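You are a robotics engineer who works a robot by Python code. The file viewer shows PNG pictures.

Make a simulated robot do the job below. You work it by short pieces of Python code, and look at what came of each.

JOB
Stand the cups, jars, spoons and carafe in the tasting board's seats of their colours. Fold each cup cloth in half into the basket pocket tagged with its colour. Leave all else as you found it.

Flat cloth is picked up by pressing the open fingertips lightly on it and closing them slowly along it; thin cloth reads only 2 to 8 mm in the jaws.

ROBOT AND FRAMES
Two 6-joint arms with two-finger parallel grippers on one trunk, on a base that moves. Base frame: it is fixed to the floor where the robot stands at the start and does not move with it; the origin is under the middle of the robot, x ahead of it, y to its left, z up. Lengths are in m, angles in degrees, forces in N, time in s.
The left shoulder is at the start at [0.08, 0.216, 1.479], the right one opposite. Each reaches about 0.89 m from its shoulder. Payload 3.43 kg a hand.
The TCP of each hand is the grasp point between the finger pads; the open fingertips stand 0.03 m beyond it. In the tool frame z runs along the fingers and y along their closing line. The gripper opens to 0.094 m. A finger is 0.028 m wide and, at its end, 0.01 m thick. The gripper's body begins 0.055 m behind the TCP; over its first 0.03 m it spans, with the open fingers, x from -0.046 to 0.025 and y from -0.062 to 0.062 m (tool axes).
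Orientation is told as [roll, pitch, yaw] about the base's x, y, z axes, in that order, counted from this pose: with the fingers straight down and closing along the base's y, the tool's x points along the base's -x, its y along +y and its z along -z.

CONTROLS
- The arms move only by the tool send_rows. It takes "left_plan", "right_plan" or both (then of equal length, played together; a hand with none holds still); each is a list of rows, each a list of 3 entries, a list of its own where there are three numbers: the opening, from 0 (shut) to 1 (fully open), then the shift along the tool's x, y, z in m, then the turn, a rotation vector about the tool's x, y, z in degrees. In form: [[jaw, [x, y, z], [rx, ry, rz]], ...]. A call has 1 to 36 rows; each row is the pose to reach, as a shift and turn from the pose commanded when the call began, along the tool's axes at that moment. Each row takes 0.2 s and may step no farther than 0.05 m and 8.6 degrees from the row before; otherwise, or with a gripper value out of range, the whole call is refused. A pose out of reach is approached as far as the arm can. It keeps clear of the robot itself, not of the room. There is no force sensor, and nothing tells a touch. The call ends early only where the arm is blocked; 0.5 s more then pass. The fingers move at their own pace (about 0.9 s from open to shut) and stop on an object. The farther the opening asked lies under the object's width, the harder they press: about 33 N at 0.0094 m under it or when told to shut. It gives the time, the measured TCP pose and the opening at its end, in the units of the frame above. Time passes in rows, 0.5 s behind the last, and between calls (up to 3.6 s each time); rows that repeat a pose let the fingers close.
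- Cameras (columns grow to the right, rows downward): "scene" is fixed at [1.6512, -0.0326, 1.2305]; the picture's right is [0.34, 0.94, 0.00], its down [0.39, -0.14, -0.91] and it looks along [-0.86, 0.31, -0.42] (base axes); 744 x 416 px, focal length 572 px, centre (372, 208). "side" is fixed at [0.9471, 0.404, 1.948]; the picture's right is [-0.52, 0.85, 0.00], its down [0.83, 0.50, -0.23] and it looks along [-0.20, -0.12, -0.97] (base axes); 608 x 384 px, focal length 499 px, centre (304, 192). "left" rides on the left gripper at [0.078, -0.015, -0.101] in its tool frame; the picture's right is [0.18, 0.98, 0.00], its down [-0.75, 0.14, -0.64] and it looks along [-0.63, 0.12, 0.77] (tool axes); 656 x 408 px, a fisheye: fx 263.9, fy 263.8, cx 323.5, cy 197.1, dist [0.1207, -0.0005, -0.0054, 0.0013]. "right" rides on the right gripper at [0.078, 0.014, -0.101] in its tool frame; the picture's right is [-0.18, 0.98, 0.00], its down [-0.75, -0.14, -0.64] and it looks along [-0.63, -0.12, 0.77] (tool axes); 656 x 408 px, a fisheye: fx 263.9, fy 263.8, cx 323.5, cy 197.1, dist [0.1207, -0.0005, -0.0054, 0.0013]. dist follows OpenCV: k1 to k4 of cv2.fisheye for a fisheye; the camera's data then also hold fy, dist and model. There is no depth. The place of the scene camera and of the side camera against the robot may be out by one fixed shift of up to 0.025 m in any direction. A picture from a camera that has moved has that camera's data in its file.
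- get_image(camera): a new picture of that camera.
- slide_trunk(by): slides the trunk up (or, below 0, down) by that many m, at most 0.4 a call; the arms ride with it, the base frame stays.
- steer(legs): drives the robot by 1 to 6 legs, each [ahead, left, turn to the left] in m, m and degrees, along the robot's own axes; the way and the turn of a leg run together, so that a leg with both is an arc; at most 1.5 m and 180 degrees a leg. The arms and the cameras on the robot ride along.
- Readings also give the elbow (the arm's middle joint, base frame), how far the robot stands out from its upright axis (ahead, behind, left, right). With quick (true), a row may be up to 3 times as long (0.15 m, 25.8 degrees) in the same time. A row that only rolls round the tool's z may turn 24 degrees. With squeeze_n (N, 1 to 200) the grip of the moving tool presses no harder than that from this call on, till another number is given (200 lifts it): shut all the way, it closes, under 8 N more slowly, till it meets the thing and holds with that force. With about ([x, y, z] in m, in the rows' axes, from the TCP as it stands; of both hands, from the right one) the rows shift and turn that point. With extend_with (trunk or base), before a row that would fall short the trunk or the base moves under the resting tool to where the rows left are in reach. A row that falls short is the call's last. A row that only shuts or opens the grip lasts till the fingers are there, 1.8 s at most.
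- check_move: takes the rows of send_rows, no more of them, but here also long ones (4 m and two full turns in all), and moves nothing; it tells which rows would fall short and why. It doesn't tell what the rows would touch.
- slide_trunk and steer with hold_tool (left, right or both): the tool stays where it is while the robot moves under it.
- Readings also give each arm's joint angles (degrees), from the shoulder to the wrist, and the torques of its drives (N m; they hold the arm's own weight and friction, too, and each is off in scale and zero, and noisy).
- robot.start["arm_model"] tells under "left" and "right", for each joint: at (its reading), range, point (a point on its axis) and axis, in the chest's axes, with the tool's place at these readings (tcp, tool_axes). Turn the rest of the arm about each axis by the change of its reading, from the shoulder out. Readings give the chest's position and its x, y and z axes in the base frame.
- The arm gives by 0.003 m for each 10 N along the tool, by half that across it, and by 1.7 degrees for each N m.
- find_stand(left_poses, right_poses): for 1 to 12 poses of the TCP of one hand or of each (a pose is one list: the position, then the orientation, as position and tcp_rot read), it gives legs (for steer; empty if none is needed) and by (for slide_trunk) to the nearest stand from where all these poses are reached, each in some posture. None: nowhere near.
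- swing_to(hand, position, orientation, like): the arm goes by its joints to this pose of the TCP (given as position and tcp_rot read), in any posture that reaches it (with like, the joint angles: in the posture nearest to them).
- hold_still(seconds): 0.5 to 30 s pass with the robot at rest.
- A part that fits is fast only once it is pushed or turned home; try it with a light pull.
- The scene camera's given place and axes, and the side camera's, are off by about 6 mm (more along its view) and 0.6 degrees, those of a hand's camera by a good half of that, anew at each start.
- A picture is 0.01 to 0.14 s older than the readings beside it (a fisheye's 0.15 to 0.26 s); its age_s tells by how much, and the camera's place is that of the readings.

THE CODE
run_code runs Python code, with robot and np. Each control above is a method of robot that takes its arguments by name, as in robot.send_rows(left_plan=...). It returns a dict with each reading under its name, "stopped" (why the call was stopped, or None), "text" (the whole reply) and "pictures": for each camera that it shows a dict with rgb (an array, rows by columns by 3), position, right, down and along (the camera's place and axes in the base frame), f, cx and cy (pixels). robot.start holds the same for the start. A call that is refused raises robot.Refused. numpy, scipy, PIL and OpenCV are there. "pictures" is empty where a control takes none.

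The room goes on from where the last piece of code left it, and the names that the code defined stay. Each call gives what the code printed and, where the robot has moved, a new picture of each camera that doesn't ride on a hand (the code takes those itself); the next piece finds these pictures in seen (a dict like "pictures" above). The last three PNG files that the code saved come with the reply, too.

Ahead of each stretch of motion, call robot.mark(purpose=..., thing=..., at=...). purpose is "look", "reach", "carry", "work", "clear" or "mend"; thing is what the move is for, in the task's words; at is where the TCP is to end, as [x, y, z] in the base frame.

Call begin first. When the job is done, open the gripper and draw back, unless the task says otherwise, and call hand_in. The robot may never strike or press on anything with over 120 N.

Request:
begin()

```text
The code runs in /workdir/runs/start0.
time_s: 0.0
left_position: [0.4812, 0.3573, 0.9944]
left_tcp_rot: [0.0, 0.0, 0.0]
left_finger_gap: 0.0941
left_joint angles: [19.4, 12.0, 0.0, 96.8, 0.0, -108.8, -19.3]
left_joint torques: [-0.44, 7.75, -0.32, 6.57, 0.12, -0.04, -0.08]
left_elbow: [0.1869, 0.2536, 1.1332]
right_position: [0.5391, -0.0337, 1.0649]
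right_tcp_rot: [0.0, -0.1, 0.0]
right_finger_gap: 0.0942
right_joint angles: [-21.6, 25.7, 0.0, 89.4, 0.0, -115.1, 21.6]
right_joint torques: [-0.14, 16.44, 0.01, 6.7, 0.42, 0.16, -0.03]
right_elbow: [0.2547, -0.1446, 1.1685]
trunk travel left (down, up): [-0.811, 0.029]
robot x, y, heading: [-0.0015, 0.0023, -0.0]
stands out: [0.59, 0.332, 0.418, 0.306]
chest position: [0.001, 0.0, 1.4796]
chest axes: [[1.0, 0.0, -0.0002], [0.0, 1.0, -0.0001], [0.0002, 0.0001, 1.0]]
at 0 s; pictures: scene, side
```

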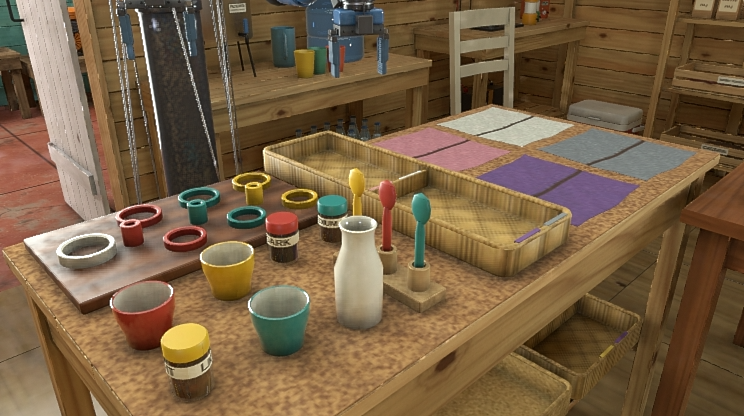

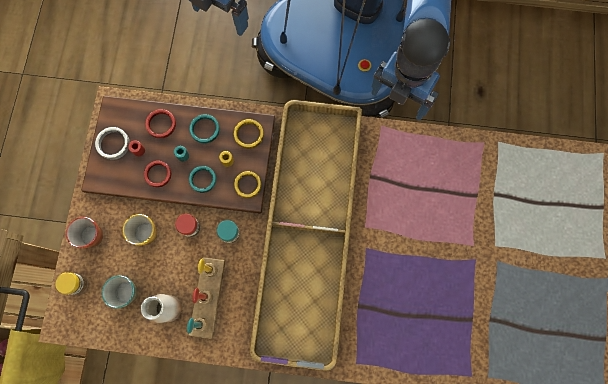

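```python
import numpy as np, cv2
from PIL import Image
print(robot.start.keys())
for k,v in robot.start.items():
    if k not in ('pictures','text'): print(k, v)
for c,p in robot.start['pictures'].items():
    print(c, {k:v for k,v in p.items() if k!='rgb'})
P0=robot.start['pictures']
def save(a,name,s=1,box=None):
    im=Image.fromarray(np.asarray(a).astype(np.uint8))
    if box: im=im.crop(box)
    if s!=1: im=im.resize((int(im.width*s),int(im.height*s)),Image.LANCZOS)
    im.save(name)
save(P0['scene']['rgb'],'scene.png',2.4)
save(P0['side']['rgb'],'side.png',2.8)
```

```text
dict_keys(['stopped', 'text', 'time_s', 'left_position', 'left_tcp_rot', 'left_finger_gap', 'left_joint angles', 'left_joint torques', 'left_elbow', 'right_position', 'right_tcp_rot', 'right_finger_gap', 'right_joint angles', 'right_joint torques', 'right_elbow', 'trunk travel left (down, up)', 'robot x, y, heading', 'stands out', 'chest position', 'chest axes', 'pictures', 'arm_model'])
stopped None
time_s 0.0
left_position [0.4812, 0.3573, 0.9944]
left_tcp_rot [0.0, 0.0, 0.0]
left_finger_gap 0.0941
left_joint angles [19.4, 12.0, 0.0, 96.8, 0.0, -108.8, -19.3]
left_joint torques [-0.44, 7.75, -0.32, 6.57, 0.12, -0.04, -0.08]
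left_elbow [0.1869, 0.2536, 1.1332]
right_position [0.5391, -0.0337, 1.0649]
right_tcp_rot [0.0, -0.1, 0.0]
right_finger_gap 0.0942
right_joint angles [-21.6, 25.7, 0.0, 89.4, 0.0, -115.1, 21.6]
right_joint torques [-0.14, 16.44, 0.01, 6.7, 0.42, 0.16, -0.03]
right_elbow [0.2547, -0.1446, 1.1685]
trunk travel left (down, up) [-0.811, 0.029]
robot x, y, heading [-0.0015, 0.0023, -0.0]
stands out [0.59, 0.332, 0.418, 0.306]
chest position [0.001, 0.0, 1.4796]
chest axes [[1.0, 0.0, -0.0002], [0.0, 1.0, -0.0001], [0.0002, 0.0001, 1.0]]
arm_model {'left': {'at': [19.35, 12.02, 0.0, 96.76, 0.0, -108.78, -19.35], 'range': [[-107.0, 107.0], [-66.0, 124.0], [0.0, 0.0], [2.0, 147.0], [-164.0, 164.0], [-115.0, 115.0], [-172.0, 172.0]], 'point': [[0.0796, 0.2155, 0.1021], [0.0796, 0.2155, 0.0002], [0.101, 0.223, -0.1061], [0.1851, 0.2526, -0.3465], [0.2871, 0.2884, -0.3488], [0.48, 0.3561, -0.2792], [0.48, 0.3561, -0.3492]], 'axis': [[-0.0002, -0.0001, 1.0], [0.3313, -0.9435, 0.0], [0.0, 0.0, 0.0], [0.3313, -0.9435, 0.0], [-0.8932, -0.3137, -0.3222], [0.3314, -0.9435, 0.0], [-0.0003, -0.0001, 1.0]], 'slides': [False, False, False, False, False, False, False], 'tcp': [0.4801, 0.3561, -0.4842], 'tool_axes': [[-1.0, 0.0, -0.0003], [0.0, 1.0, 0.0001], [0.0003, 0.0001, -1.0]]}, 'right': {'at': [-21.58, 25.71, 0.0, 89.4, 0.0, -115.11, 21.58], 'range': [[-107.0, 107.0], [-66.0, 124.0], [0.0, 0.0], [2.0, 147.0], [-164.0, 164.0], [-115.0, 115.0], [-172.0, 172.0]], 'point': [[0.0796, -0.2157, 0.1021], [0.0796, -0.2157, 0.0002], [0.1235, -0.1984, -0.0977], [0.2569, -0.1456, -0.3103], [0.3571, -0.106, -0.3006], [0.5389, -0.0341, -0.2089], [0.5389, -0.0341, -0.2789]], 'axis': [[0.0002, 0.0001, -1.0], [0.3678, -0.9299, 0.0], [0.0, 0.0, 0.0], [0.3678, -0.9299, 0.0], [0.8419, 0.333, 0.4246], [0.3678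, -0.9299, 0.0001], [0.0003, 0.0, -1.0]], 'slides': [False, False, False, False, False, False, False], 'tcp': [0.5389, -0.0341, -0.4139], 'tool_axes': [[-1.0, 0.0, -0.0003], [0.0, 1.0, 0.0], [0.0003, 0.0, -1.0]]}}
scene {'position': array([ 1.6512, -0.0326,  1.2305]), 'right': array([0.3371, 0.9415, 0.    ]), 'down': array([ 0.3925, -0.1405, -0.909 ]), 'along': array([-0.8558,  0.3064, -0.4169]), 'f': 571.5, 'cx': 372.0, 'cy': 208.0, 'age_s': 0.018}
right {'position': array([ 0.4617, -0.019 ,  1.1646]), 'right': array([ 1.850e-01,  9.827e-01, -9.000e-04]), 'down': array([ 0.7546, -0.1415,  0.6408]), 'along': array([ 0.6296, -0.1192, -0.7677]), 'f': 263.9, 'cx': 323.5, 'cy': 197.1, 'fy': 263.8, 'dist': array([ 0.1207, -0.0005, -0.0054,  0.0013]), 'model': 'fisheye', 'age_s': 0.226}
left {'position': array([0.4032, 0.3397, 1.095 ]), 'right': array([-1.828e-01,  9.831e-01,  6.000e-04]), 'down': array([0.7538, 0.1398, 0.6421]), 'along': array([ 0.6312,  0.1179, -0.7666]), 'f': 263.9, 'cx': 323.5, 'cy': 197.1, 'fy': 263.8, 'dist': array([ 0.1207, -0.0005, -0.0054,  0.0013]), 'model': 'fisheye', 'age_s': 0.204}
side {'position': array([0.9471, 0.404 , 1.948 ]), 'right': array([-0.5187,  0.855 ,  0.    ]), 'down': array([ 0.8316,  0.5045, -0.2321]), 'along': array([-0.1984, -0.1204, -0.9727]), 'f': 498.9, 'cx': 304.0, 'cy': 192.0, 'age_s': 0.025}
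at 0 s; pictures: scene.png, side.png
```

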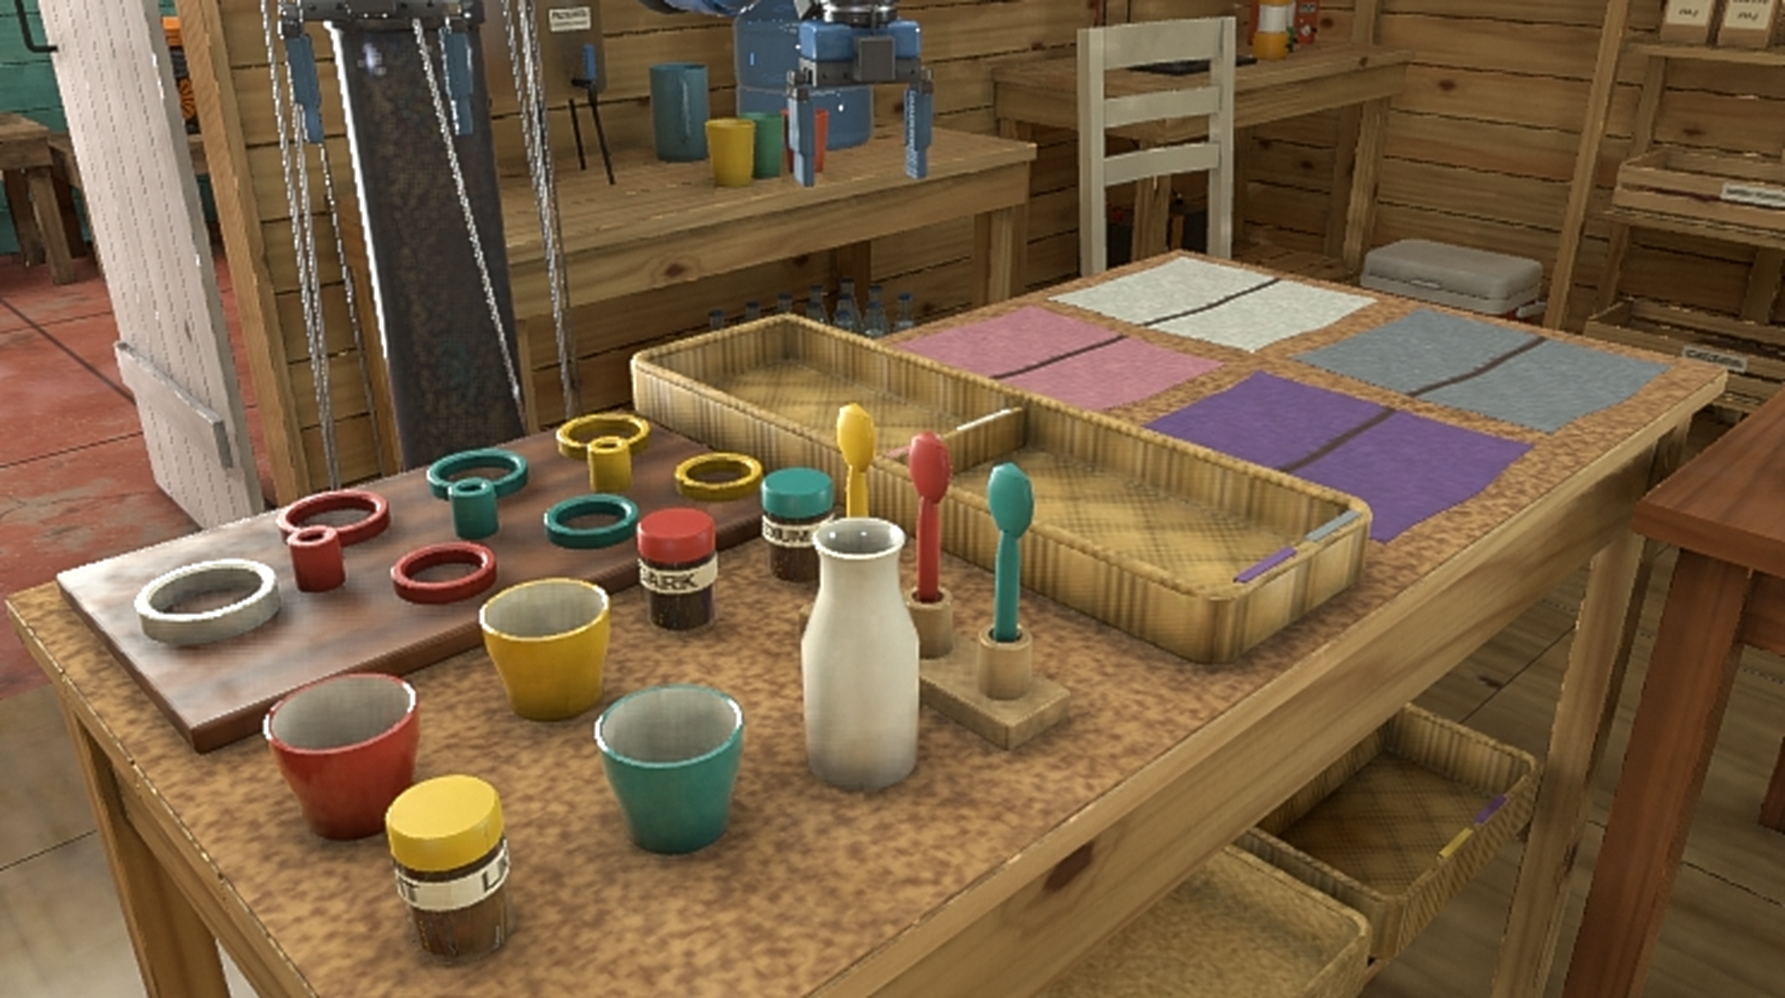

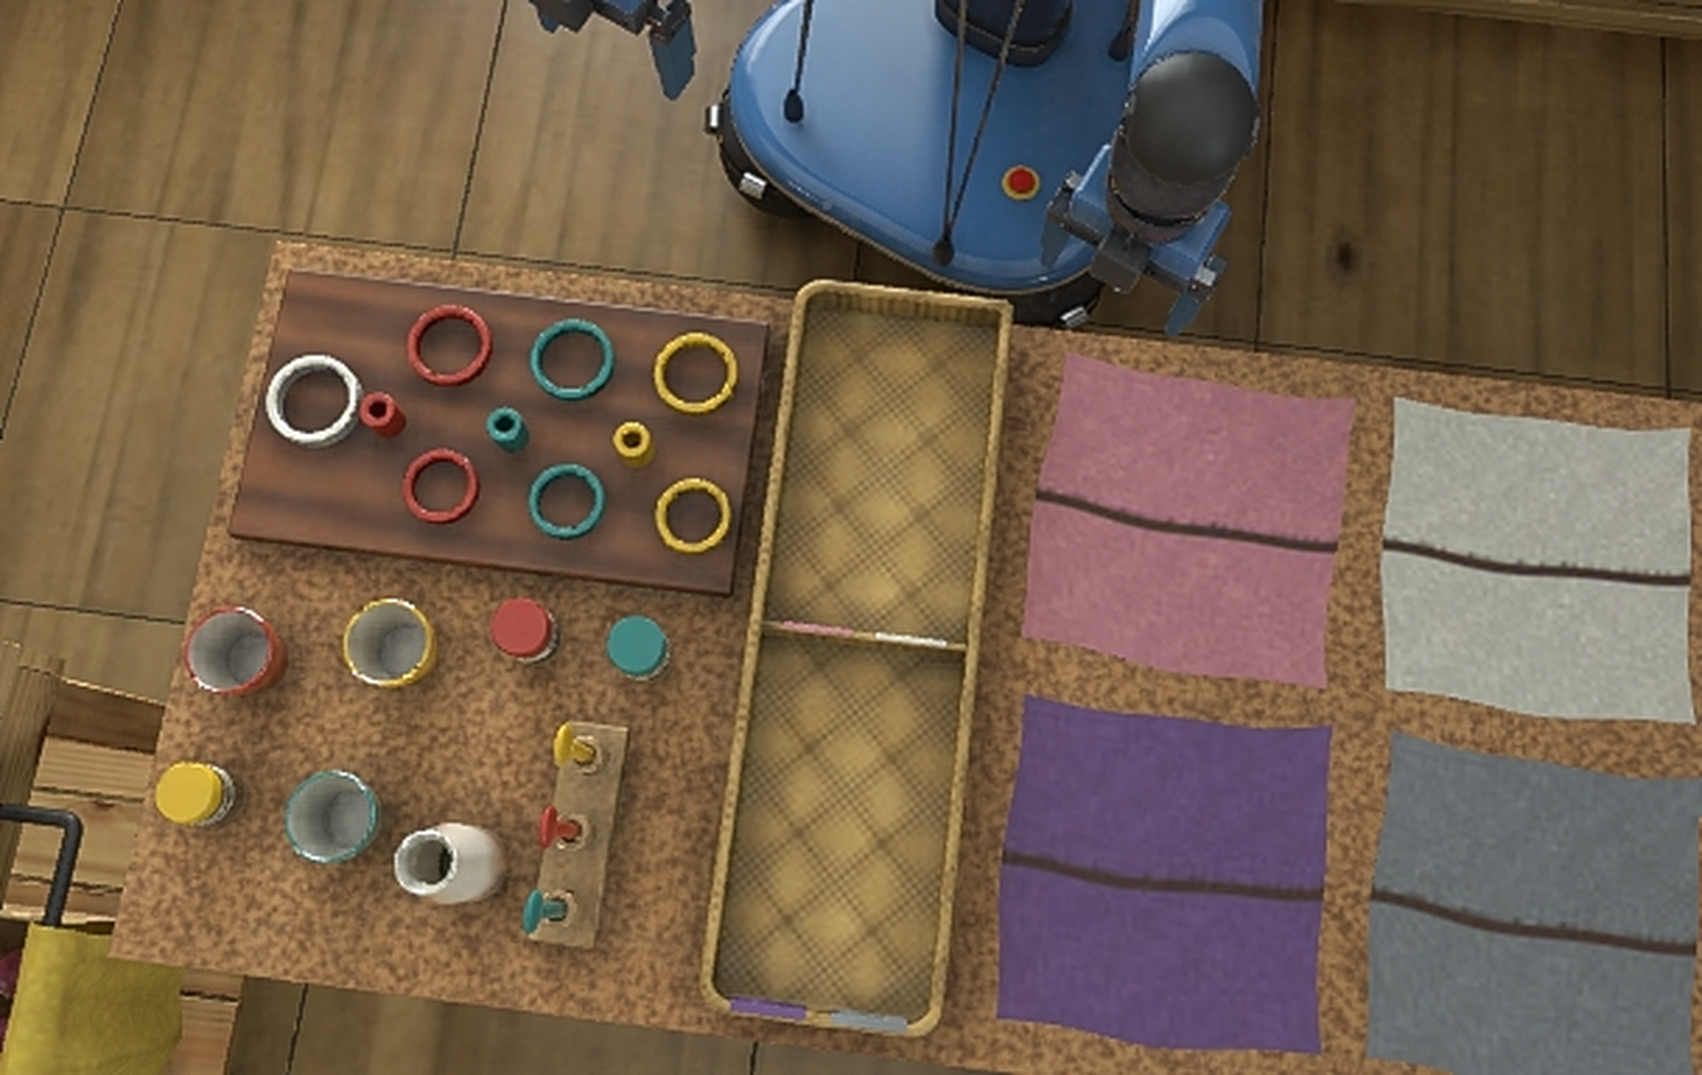

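```python
save(P0['left']['rgb'],'left.png',2.4)
save(P0['right']['rgb'],'right.png',2.4)
```

```text
at 0 s; pictures: left.png, right.png
```

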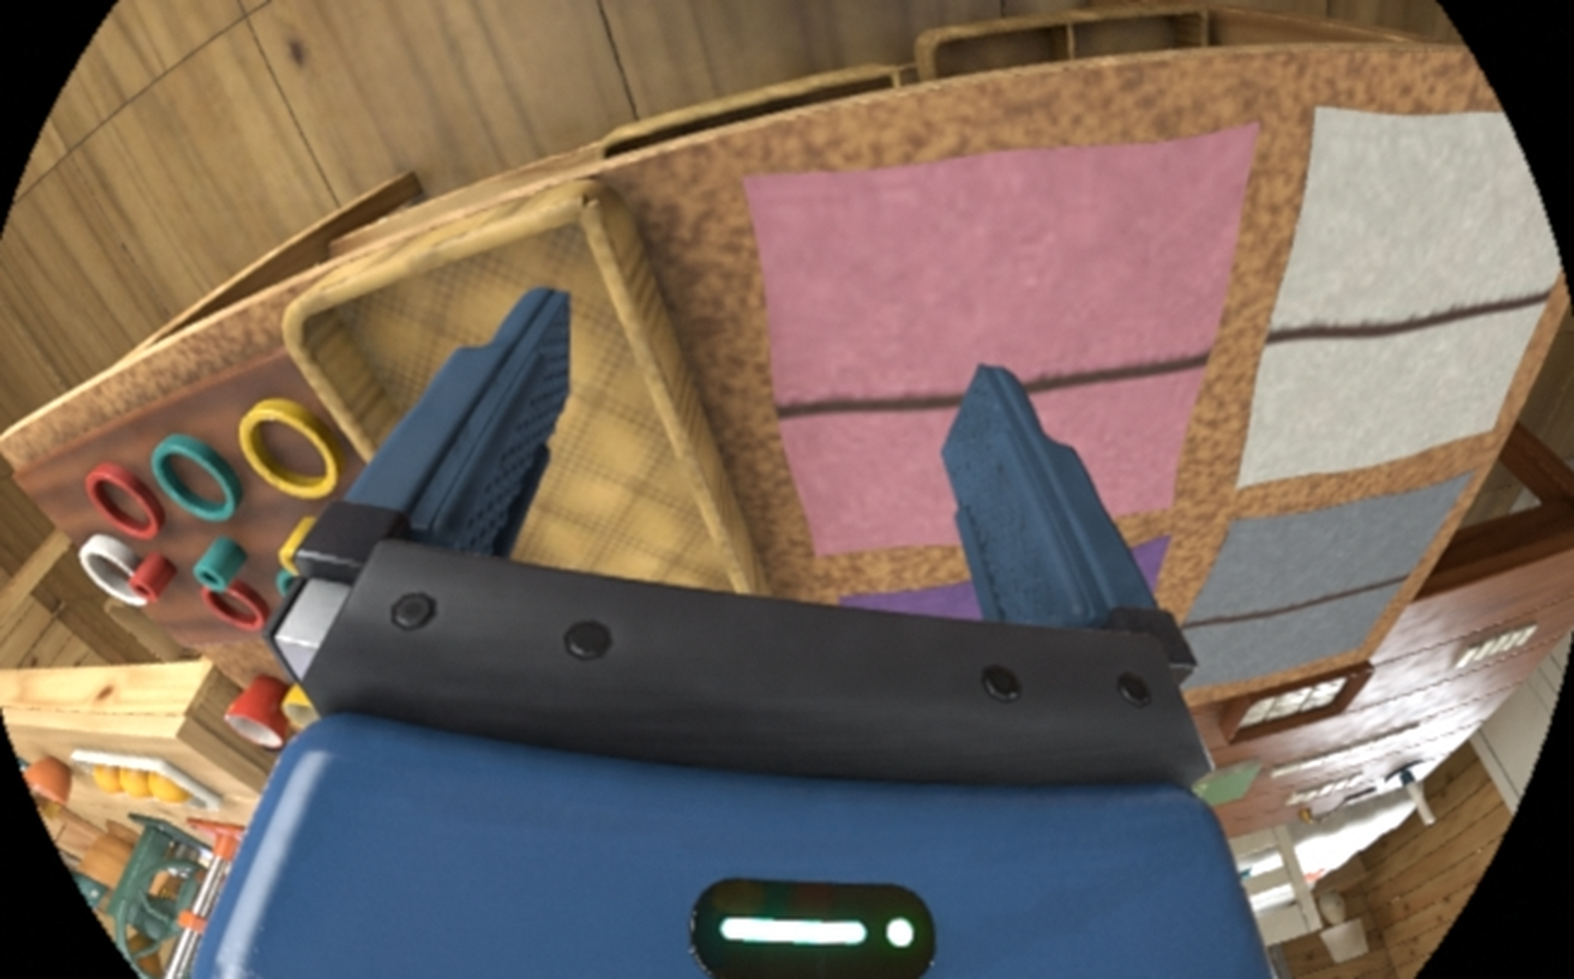

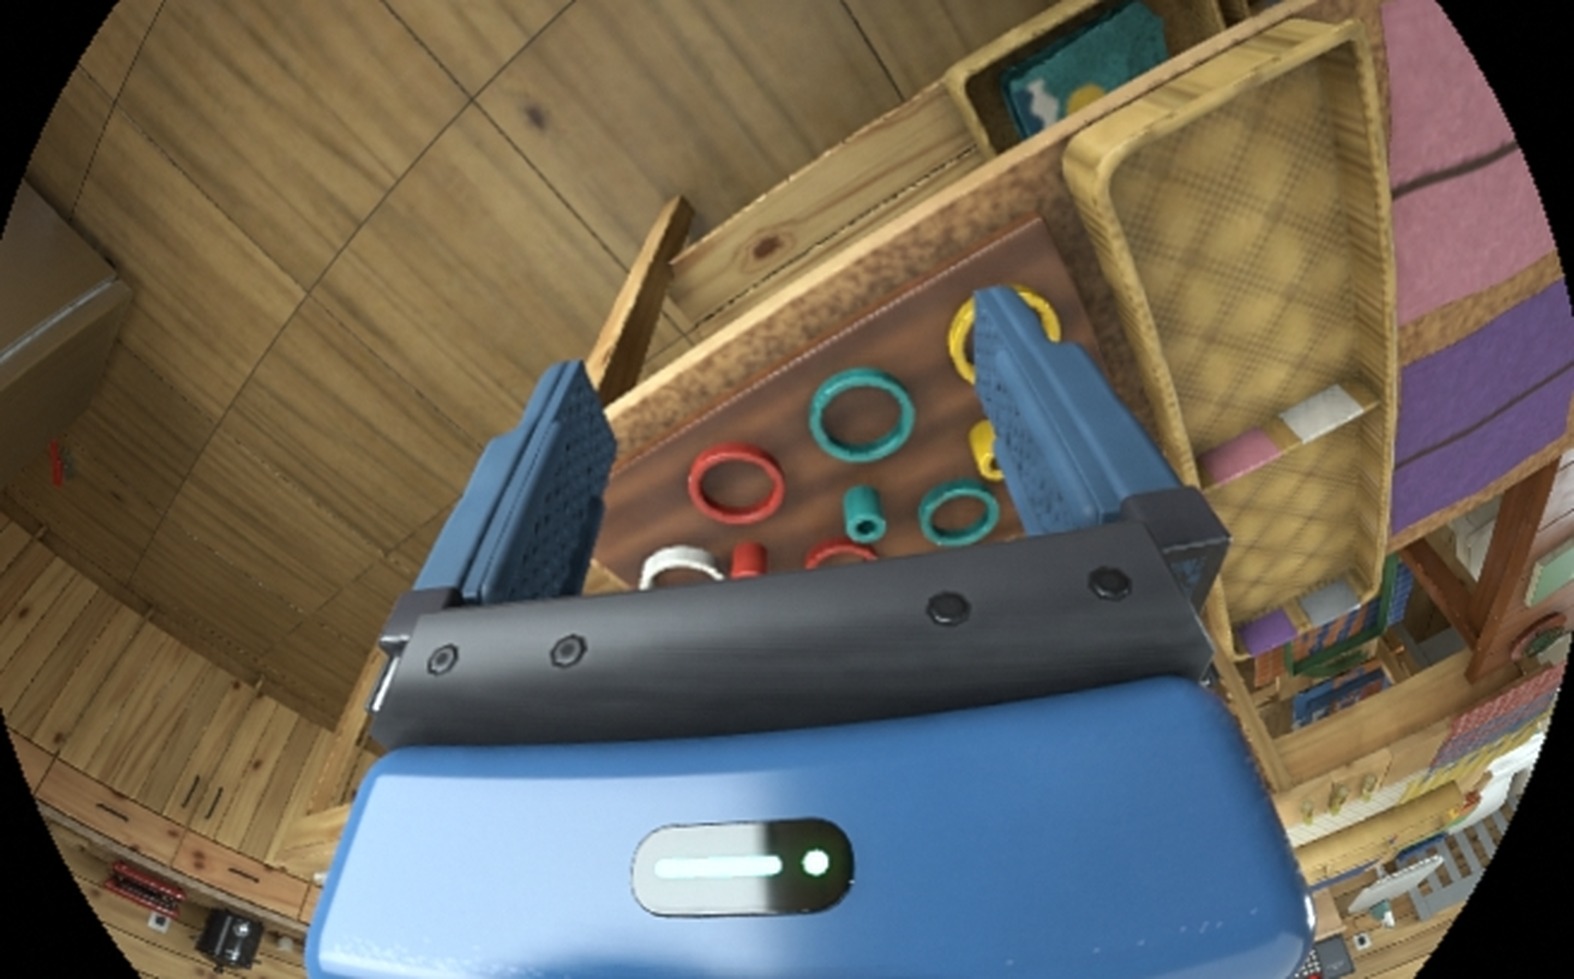

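```python
from scipy.spatial.transform import Rotation as Rot
from scipy.optimize import least_squares
from PIL import ImageDraw
def camR(c): return np.array([c['right'],c['down'],c['along']],float)
def proj(c,P):
    P=np.atleast_2d(np.array(P,float)); q=(P-np.array(c['position']))@camR(c).T
    if c.get('model')=='fisheye':
        r=np.hypot(q[:,0],q[:,1]); th=np.arctan2(r,q[:,2]); k=c['dist']
        td=th*(1+k[0]*th**2+k[1]*th**4+k[2]*th**6+k[3]*th**8)
        s=td/np.maximum(r,1e-9)
        return np.stack([c['cx']+c['f']*q[:,0]*s,c['cy']+c['fy']*q[:,1]*s],1)
    return np.stack([c['cx']+c['f']*q[:,0]/q[:,2],c['cy']+c['f']*q[:,1]/q[:,2]],1)
def ray(c,uv):
    uv=np.atleast_2d(np.array(uv,float))
    x=(uv[:,0]-c['cx'])/c['f']; y=(uv[:,1]-c['cy'])/c.get('fy',c['f'])
    if c.get('model')=='fisheye':
        td=np.hypot(x,y); th=td.copy(); k=c['dist']
        for _ in range(20):
            f=th*(1+k[0]*th**2+k[1]*th**4+k[2]*th**6+k[3]*th**8)-td
            df=1+3*k[0]*th**2+5*k[1]*th**4+7*k[2]*th**6+9*k[3]*th**8
            th-=f/df
        s=np.sin(th)/np.maximum(td,1e-9)
        d=np.stack([x*s,y*s,np.cos(th)],1)
    else:
        d=np.stack([x,y,np.ones_like(x)],1)
    d=d@np.linalg.inv(camR(c)).T
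    return d/np.linalg.norm(d,axis=1,keepdims=True)
def onz(c,uv,z):
    d=ray(c,uv); p=np.array(c['position']); t=(z-p[2])/d[:,2]
    return p+d*t[:,None]
def tri(obs):
    A=np.zeros((3,3)); b=np.zeros(3)
    for c,uv in obs:
        d=ray(c,uv)[0]; M=np.eye(3)-np.outer(d,d); A+=M; b+=M@np.array(c['position'])
    X=np.linalg.solve(A,b)
    return X,[np.round(proj(c,X)[0]-np.array(uv),1).tolist() for c,uv in obs]
def crop(c,box,s,name,grid=10,pts=None,curves=None):
    # pixel centre convention: pixel (i,j) centre has coordinate (i,j)
    im=Image.fromarray(np.asarray(c['rgb']).astype(np.uint8)).crop(box)
    im=im.resize((int(im.width*s),int(im.height*s)),Image.BICUBIC)
    d=ImageDraw.Draw(im)
    T=lambda u,v:((u-box[0]+0.5)*s,(v-box[1]+0.5)*s)
    if grid:
        for u in range((box[0]//grid+1)*grid,box[2],grid):
            x,_=T(u,0); d.line([x,0,x,6],fill=(255,255,255)); d.text((x+2,6),str(u),fill=(255,255,0))
            for v in range((box[1]//grid+1)*grid,box[3],grid):
                x,y=T(u,v); d.ellipse([x-1,y-1,x+1,y+1],fill=(0,255,255))
        for v in range((box[1]//grid+1)*grid,box[3],grid):
            _,y=T(0,v); d.line([0,y,6,y],fill=(255,255,255)); d.text((8,y-5),str(v),fill=(255,255,0))
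    if pts is not None:
        for u,v in pts:
            x,y=T(u,v); d.line([x-5,y,x+5,y],fill=(0,255,0)); d.line([x,y-5,x,y+5],fill=(0,255,0))
    if curves is not None:
        for cv in curves:
            d.line([T(u,v) for u,v in cv],fill=(0,255,0),width=1)
    if name: im.save(name)
    return im
crop(P0['scene'],(0,140,340,330),5,'a.png',20)
crop(P0['side'],(30,70,290,360),5,'b.png',20)
crop(P0['scene'],(90,150,470,416),4.5,'c.png',20)
```

```text
at 0 s; pictures: a.png, b.png, c.png
```

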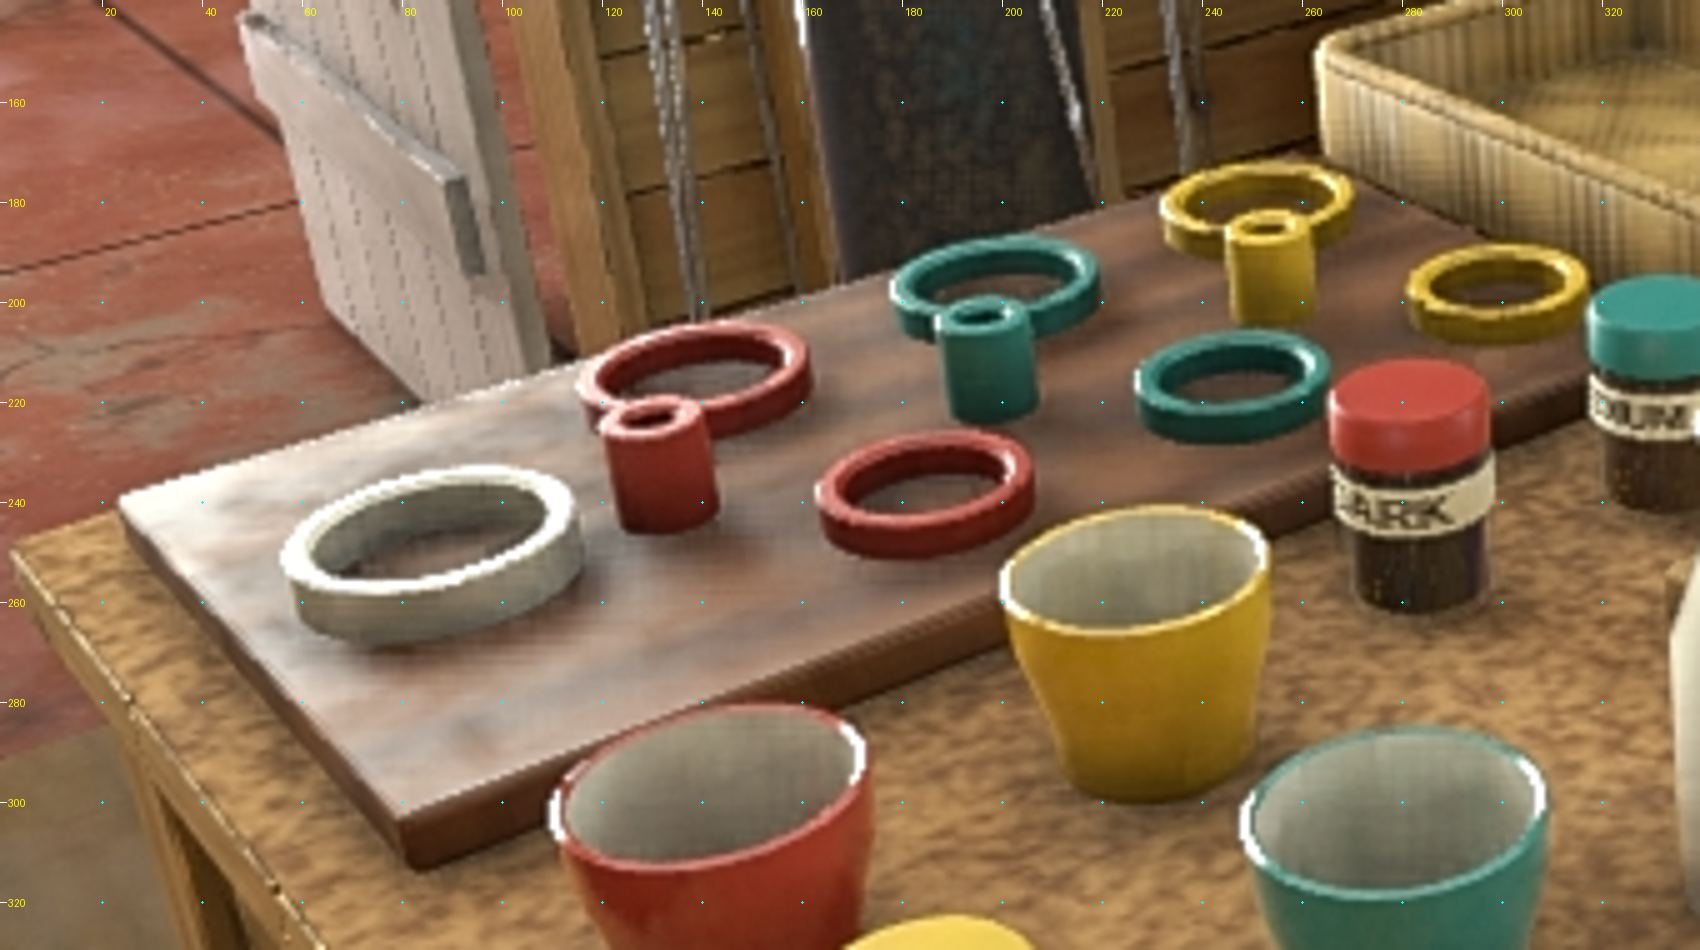

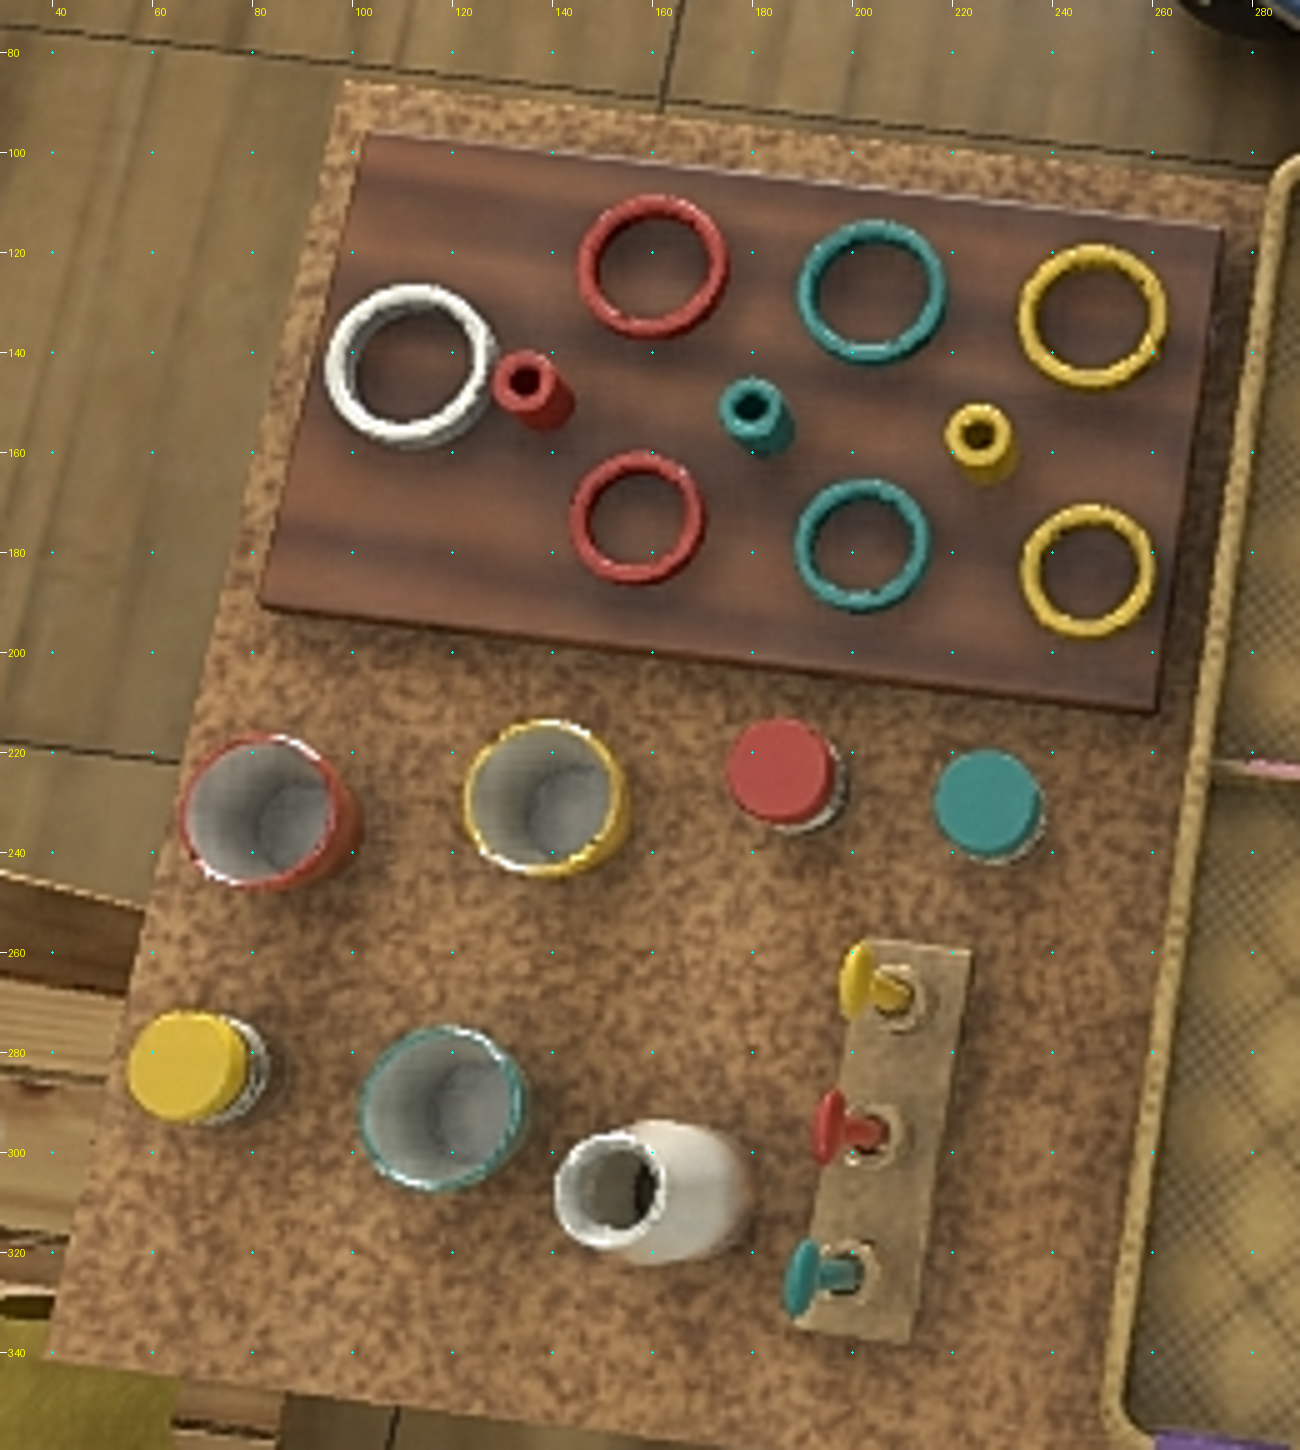

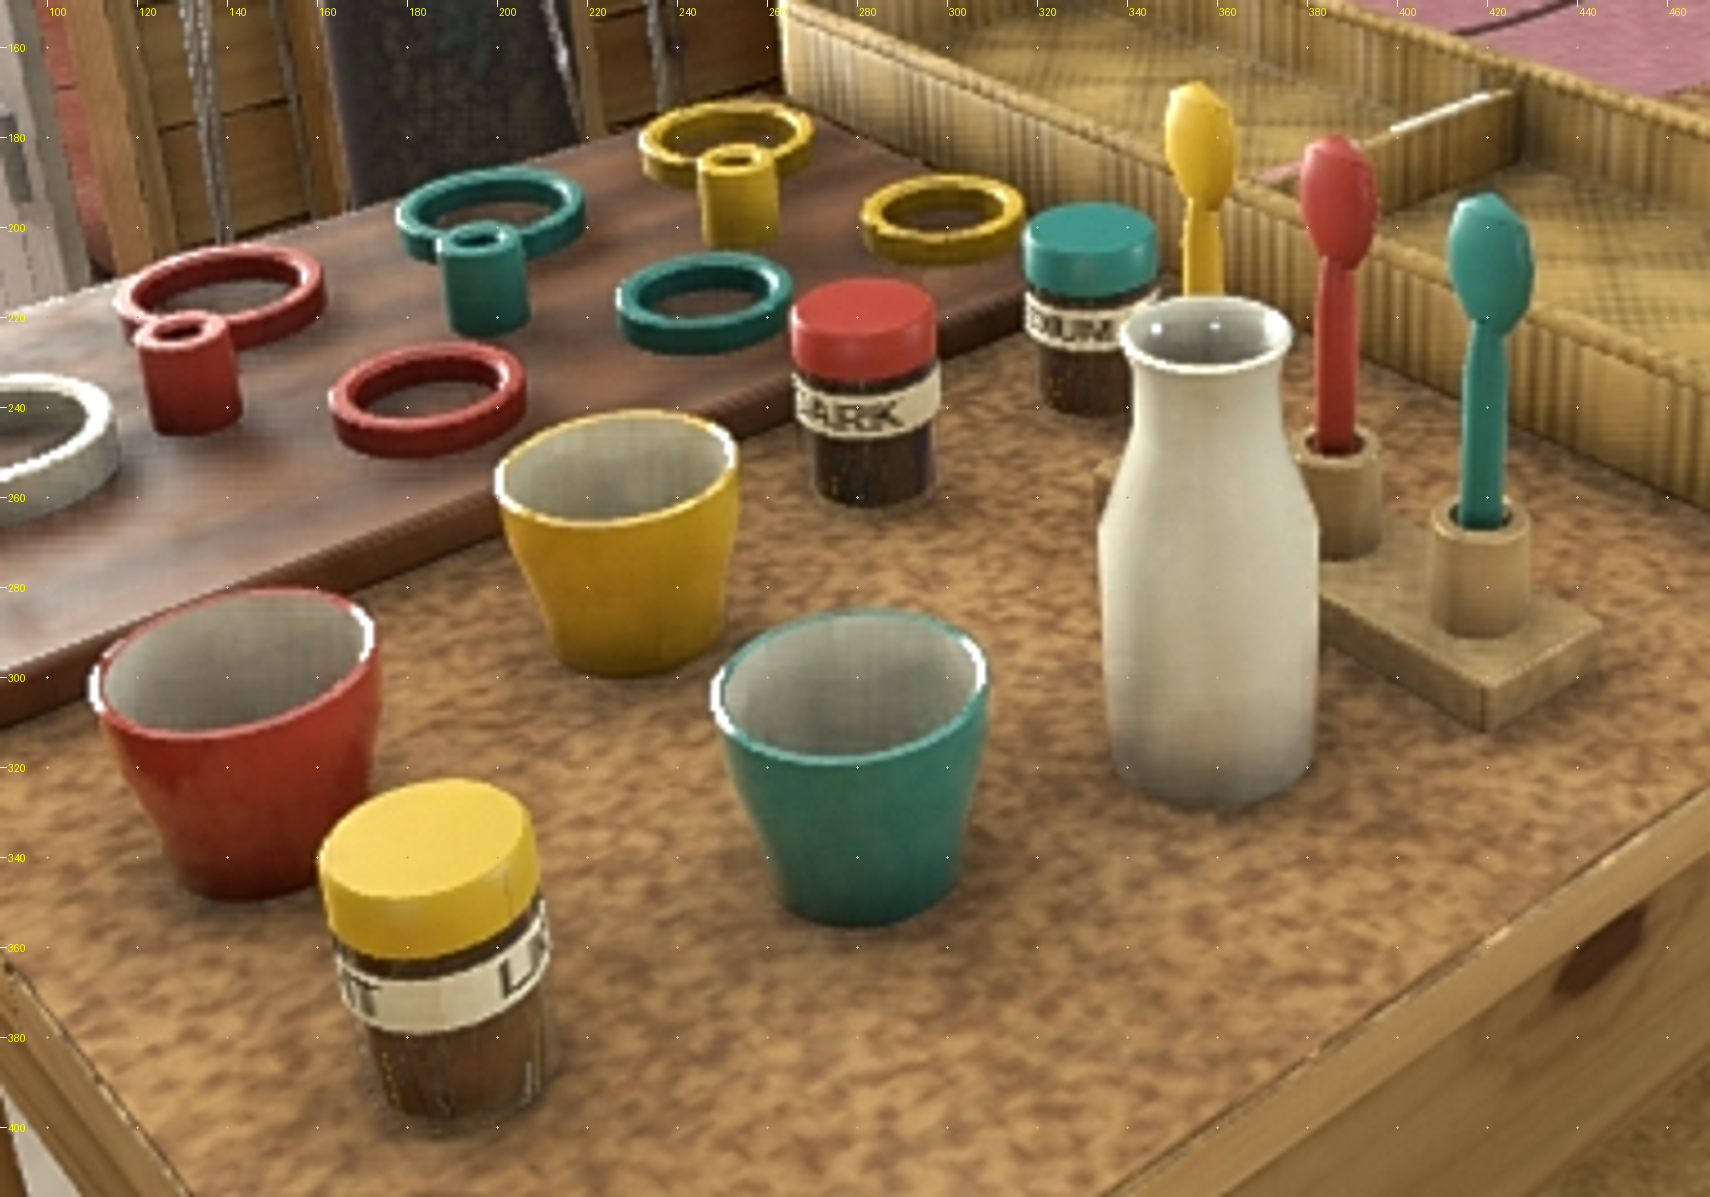

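```python
crop(P0['right'],(230,70,480,260),7,'a.png',20)
crop(P0['left'],(0,130,180,330),7,'b.png',20)
crop(P0['scene'],(250,0,744,300),3.6,'c.png',20)
```

```text
at 0 s; pictures: a.png, b.png, c.png
```

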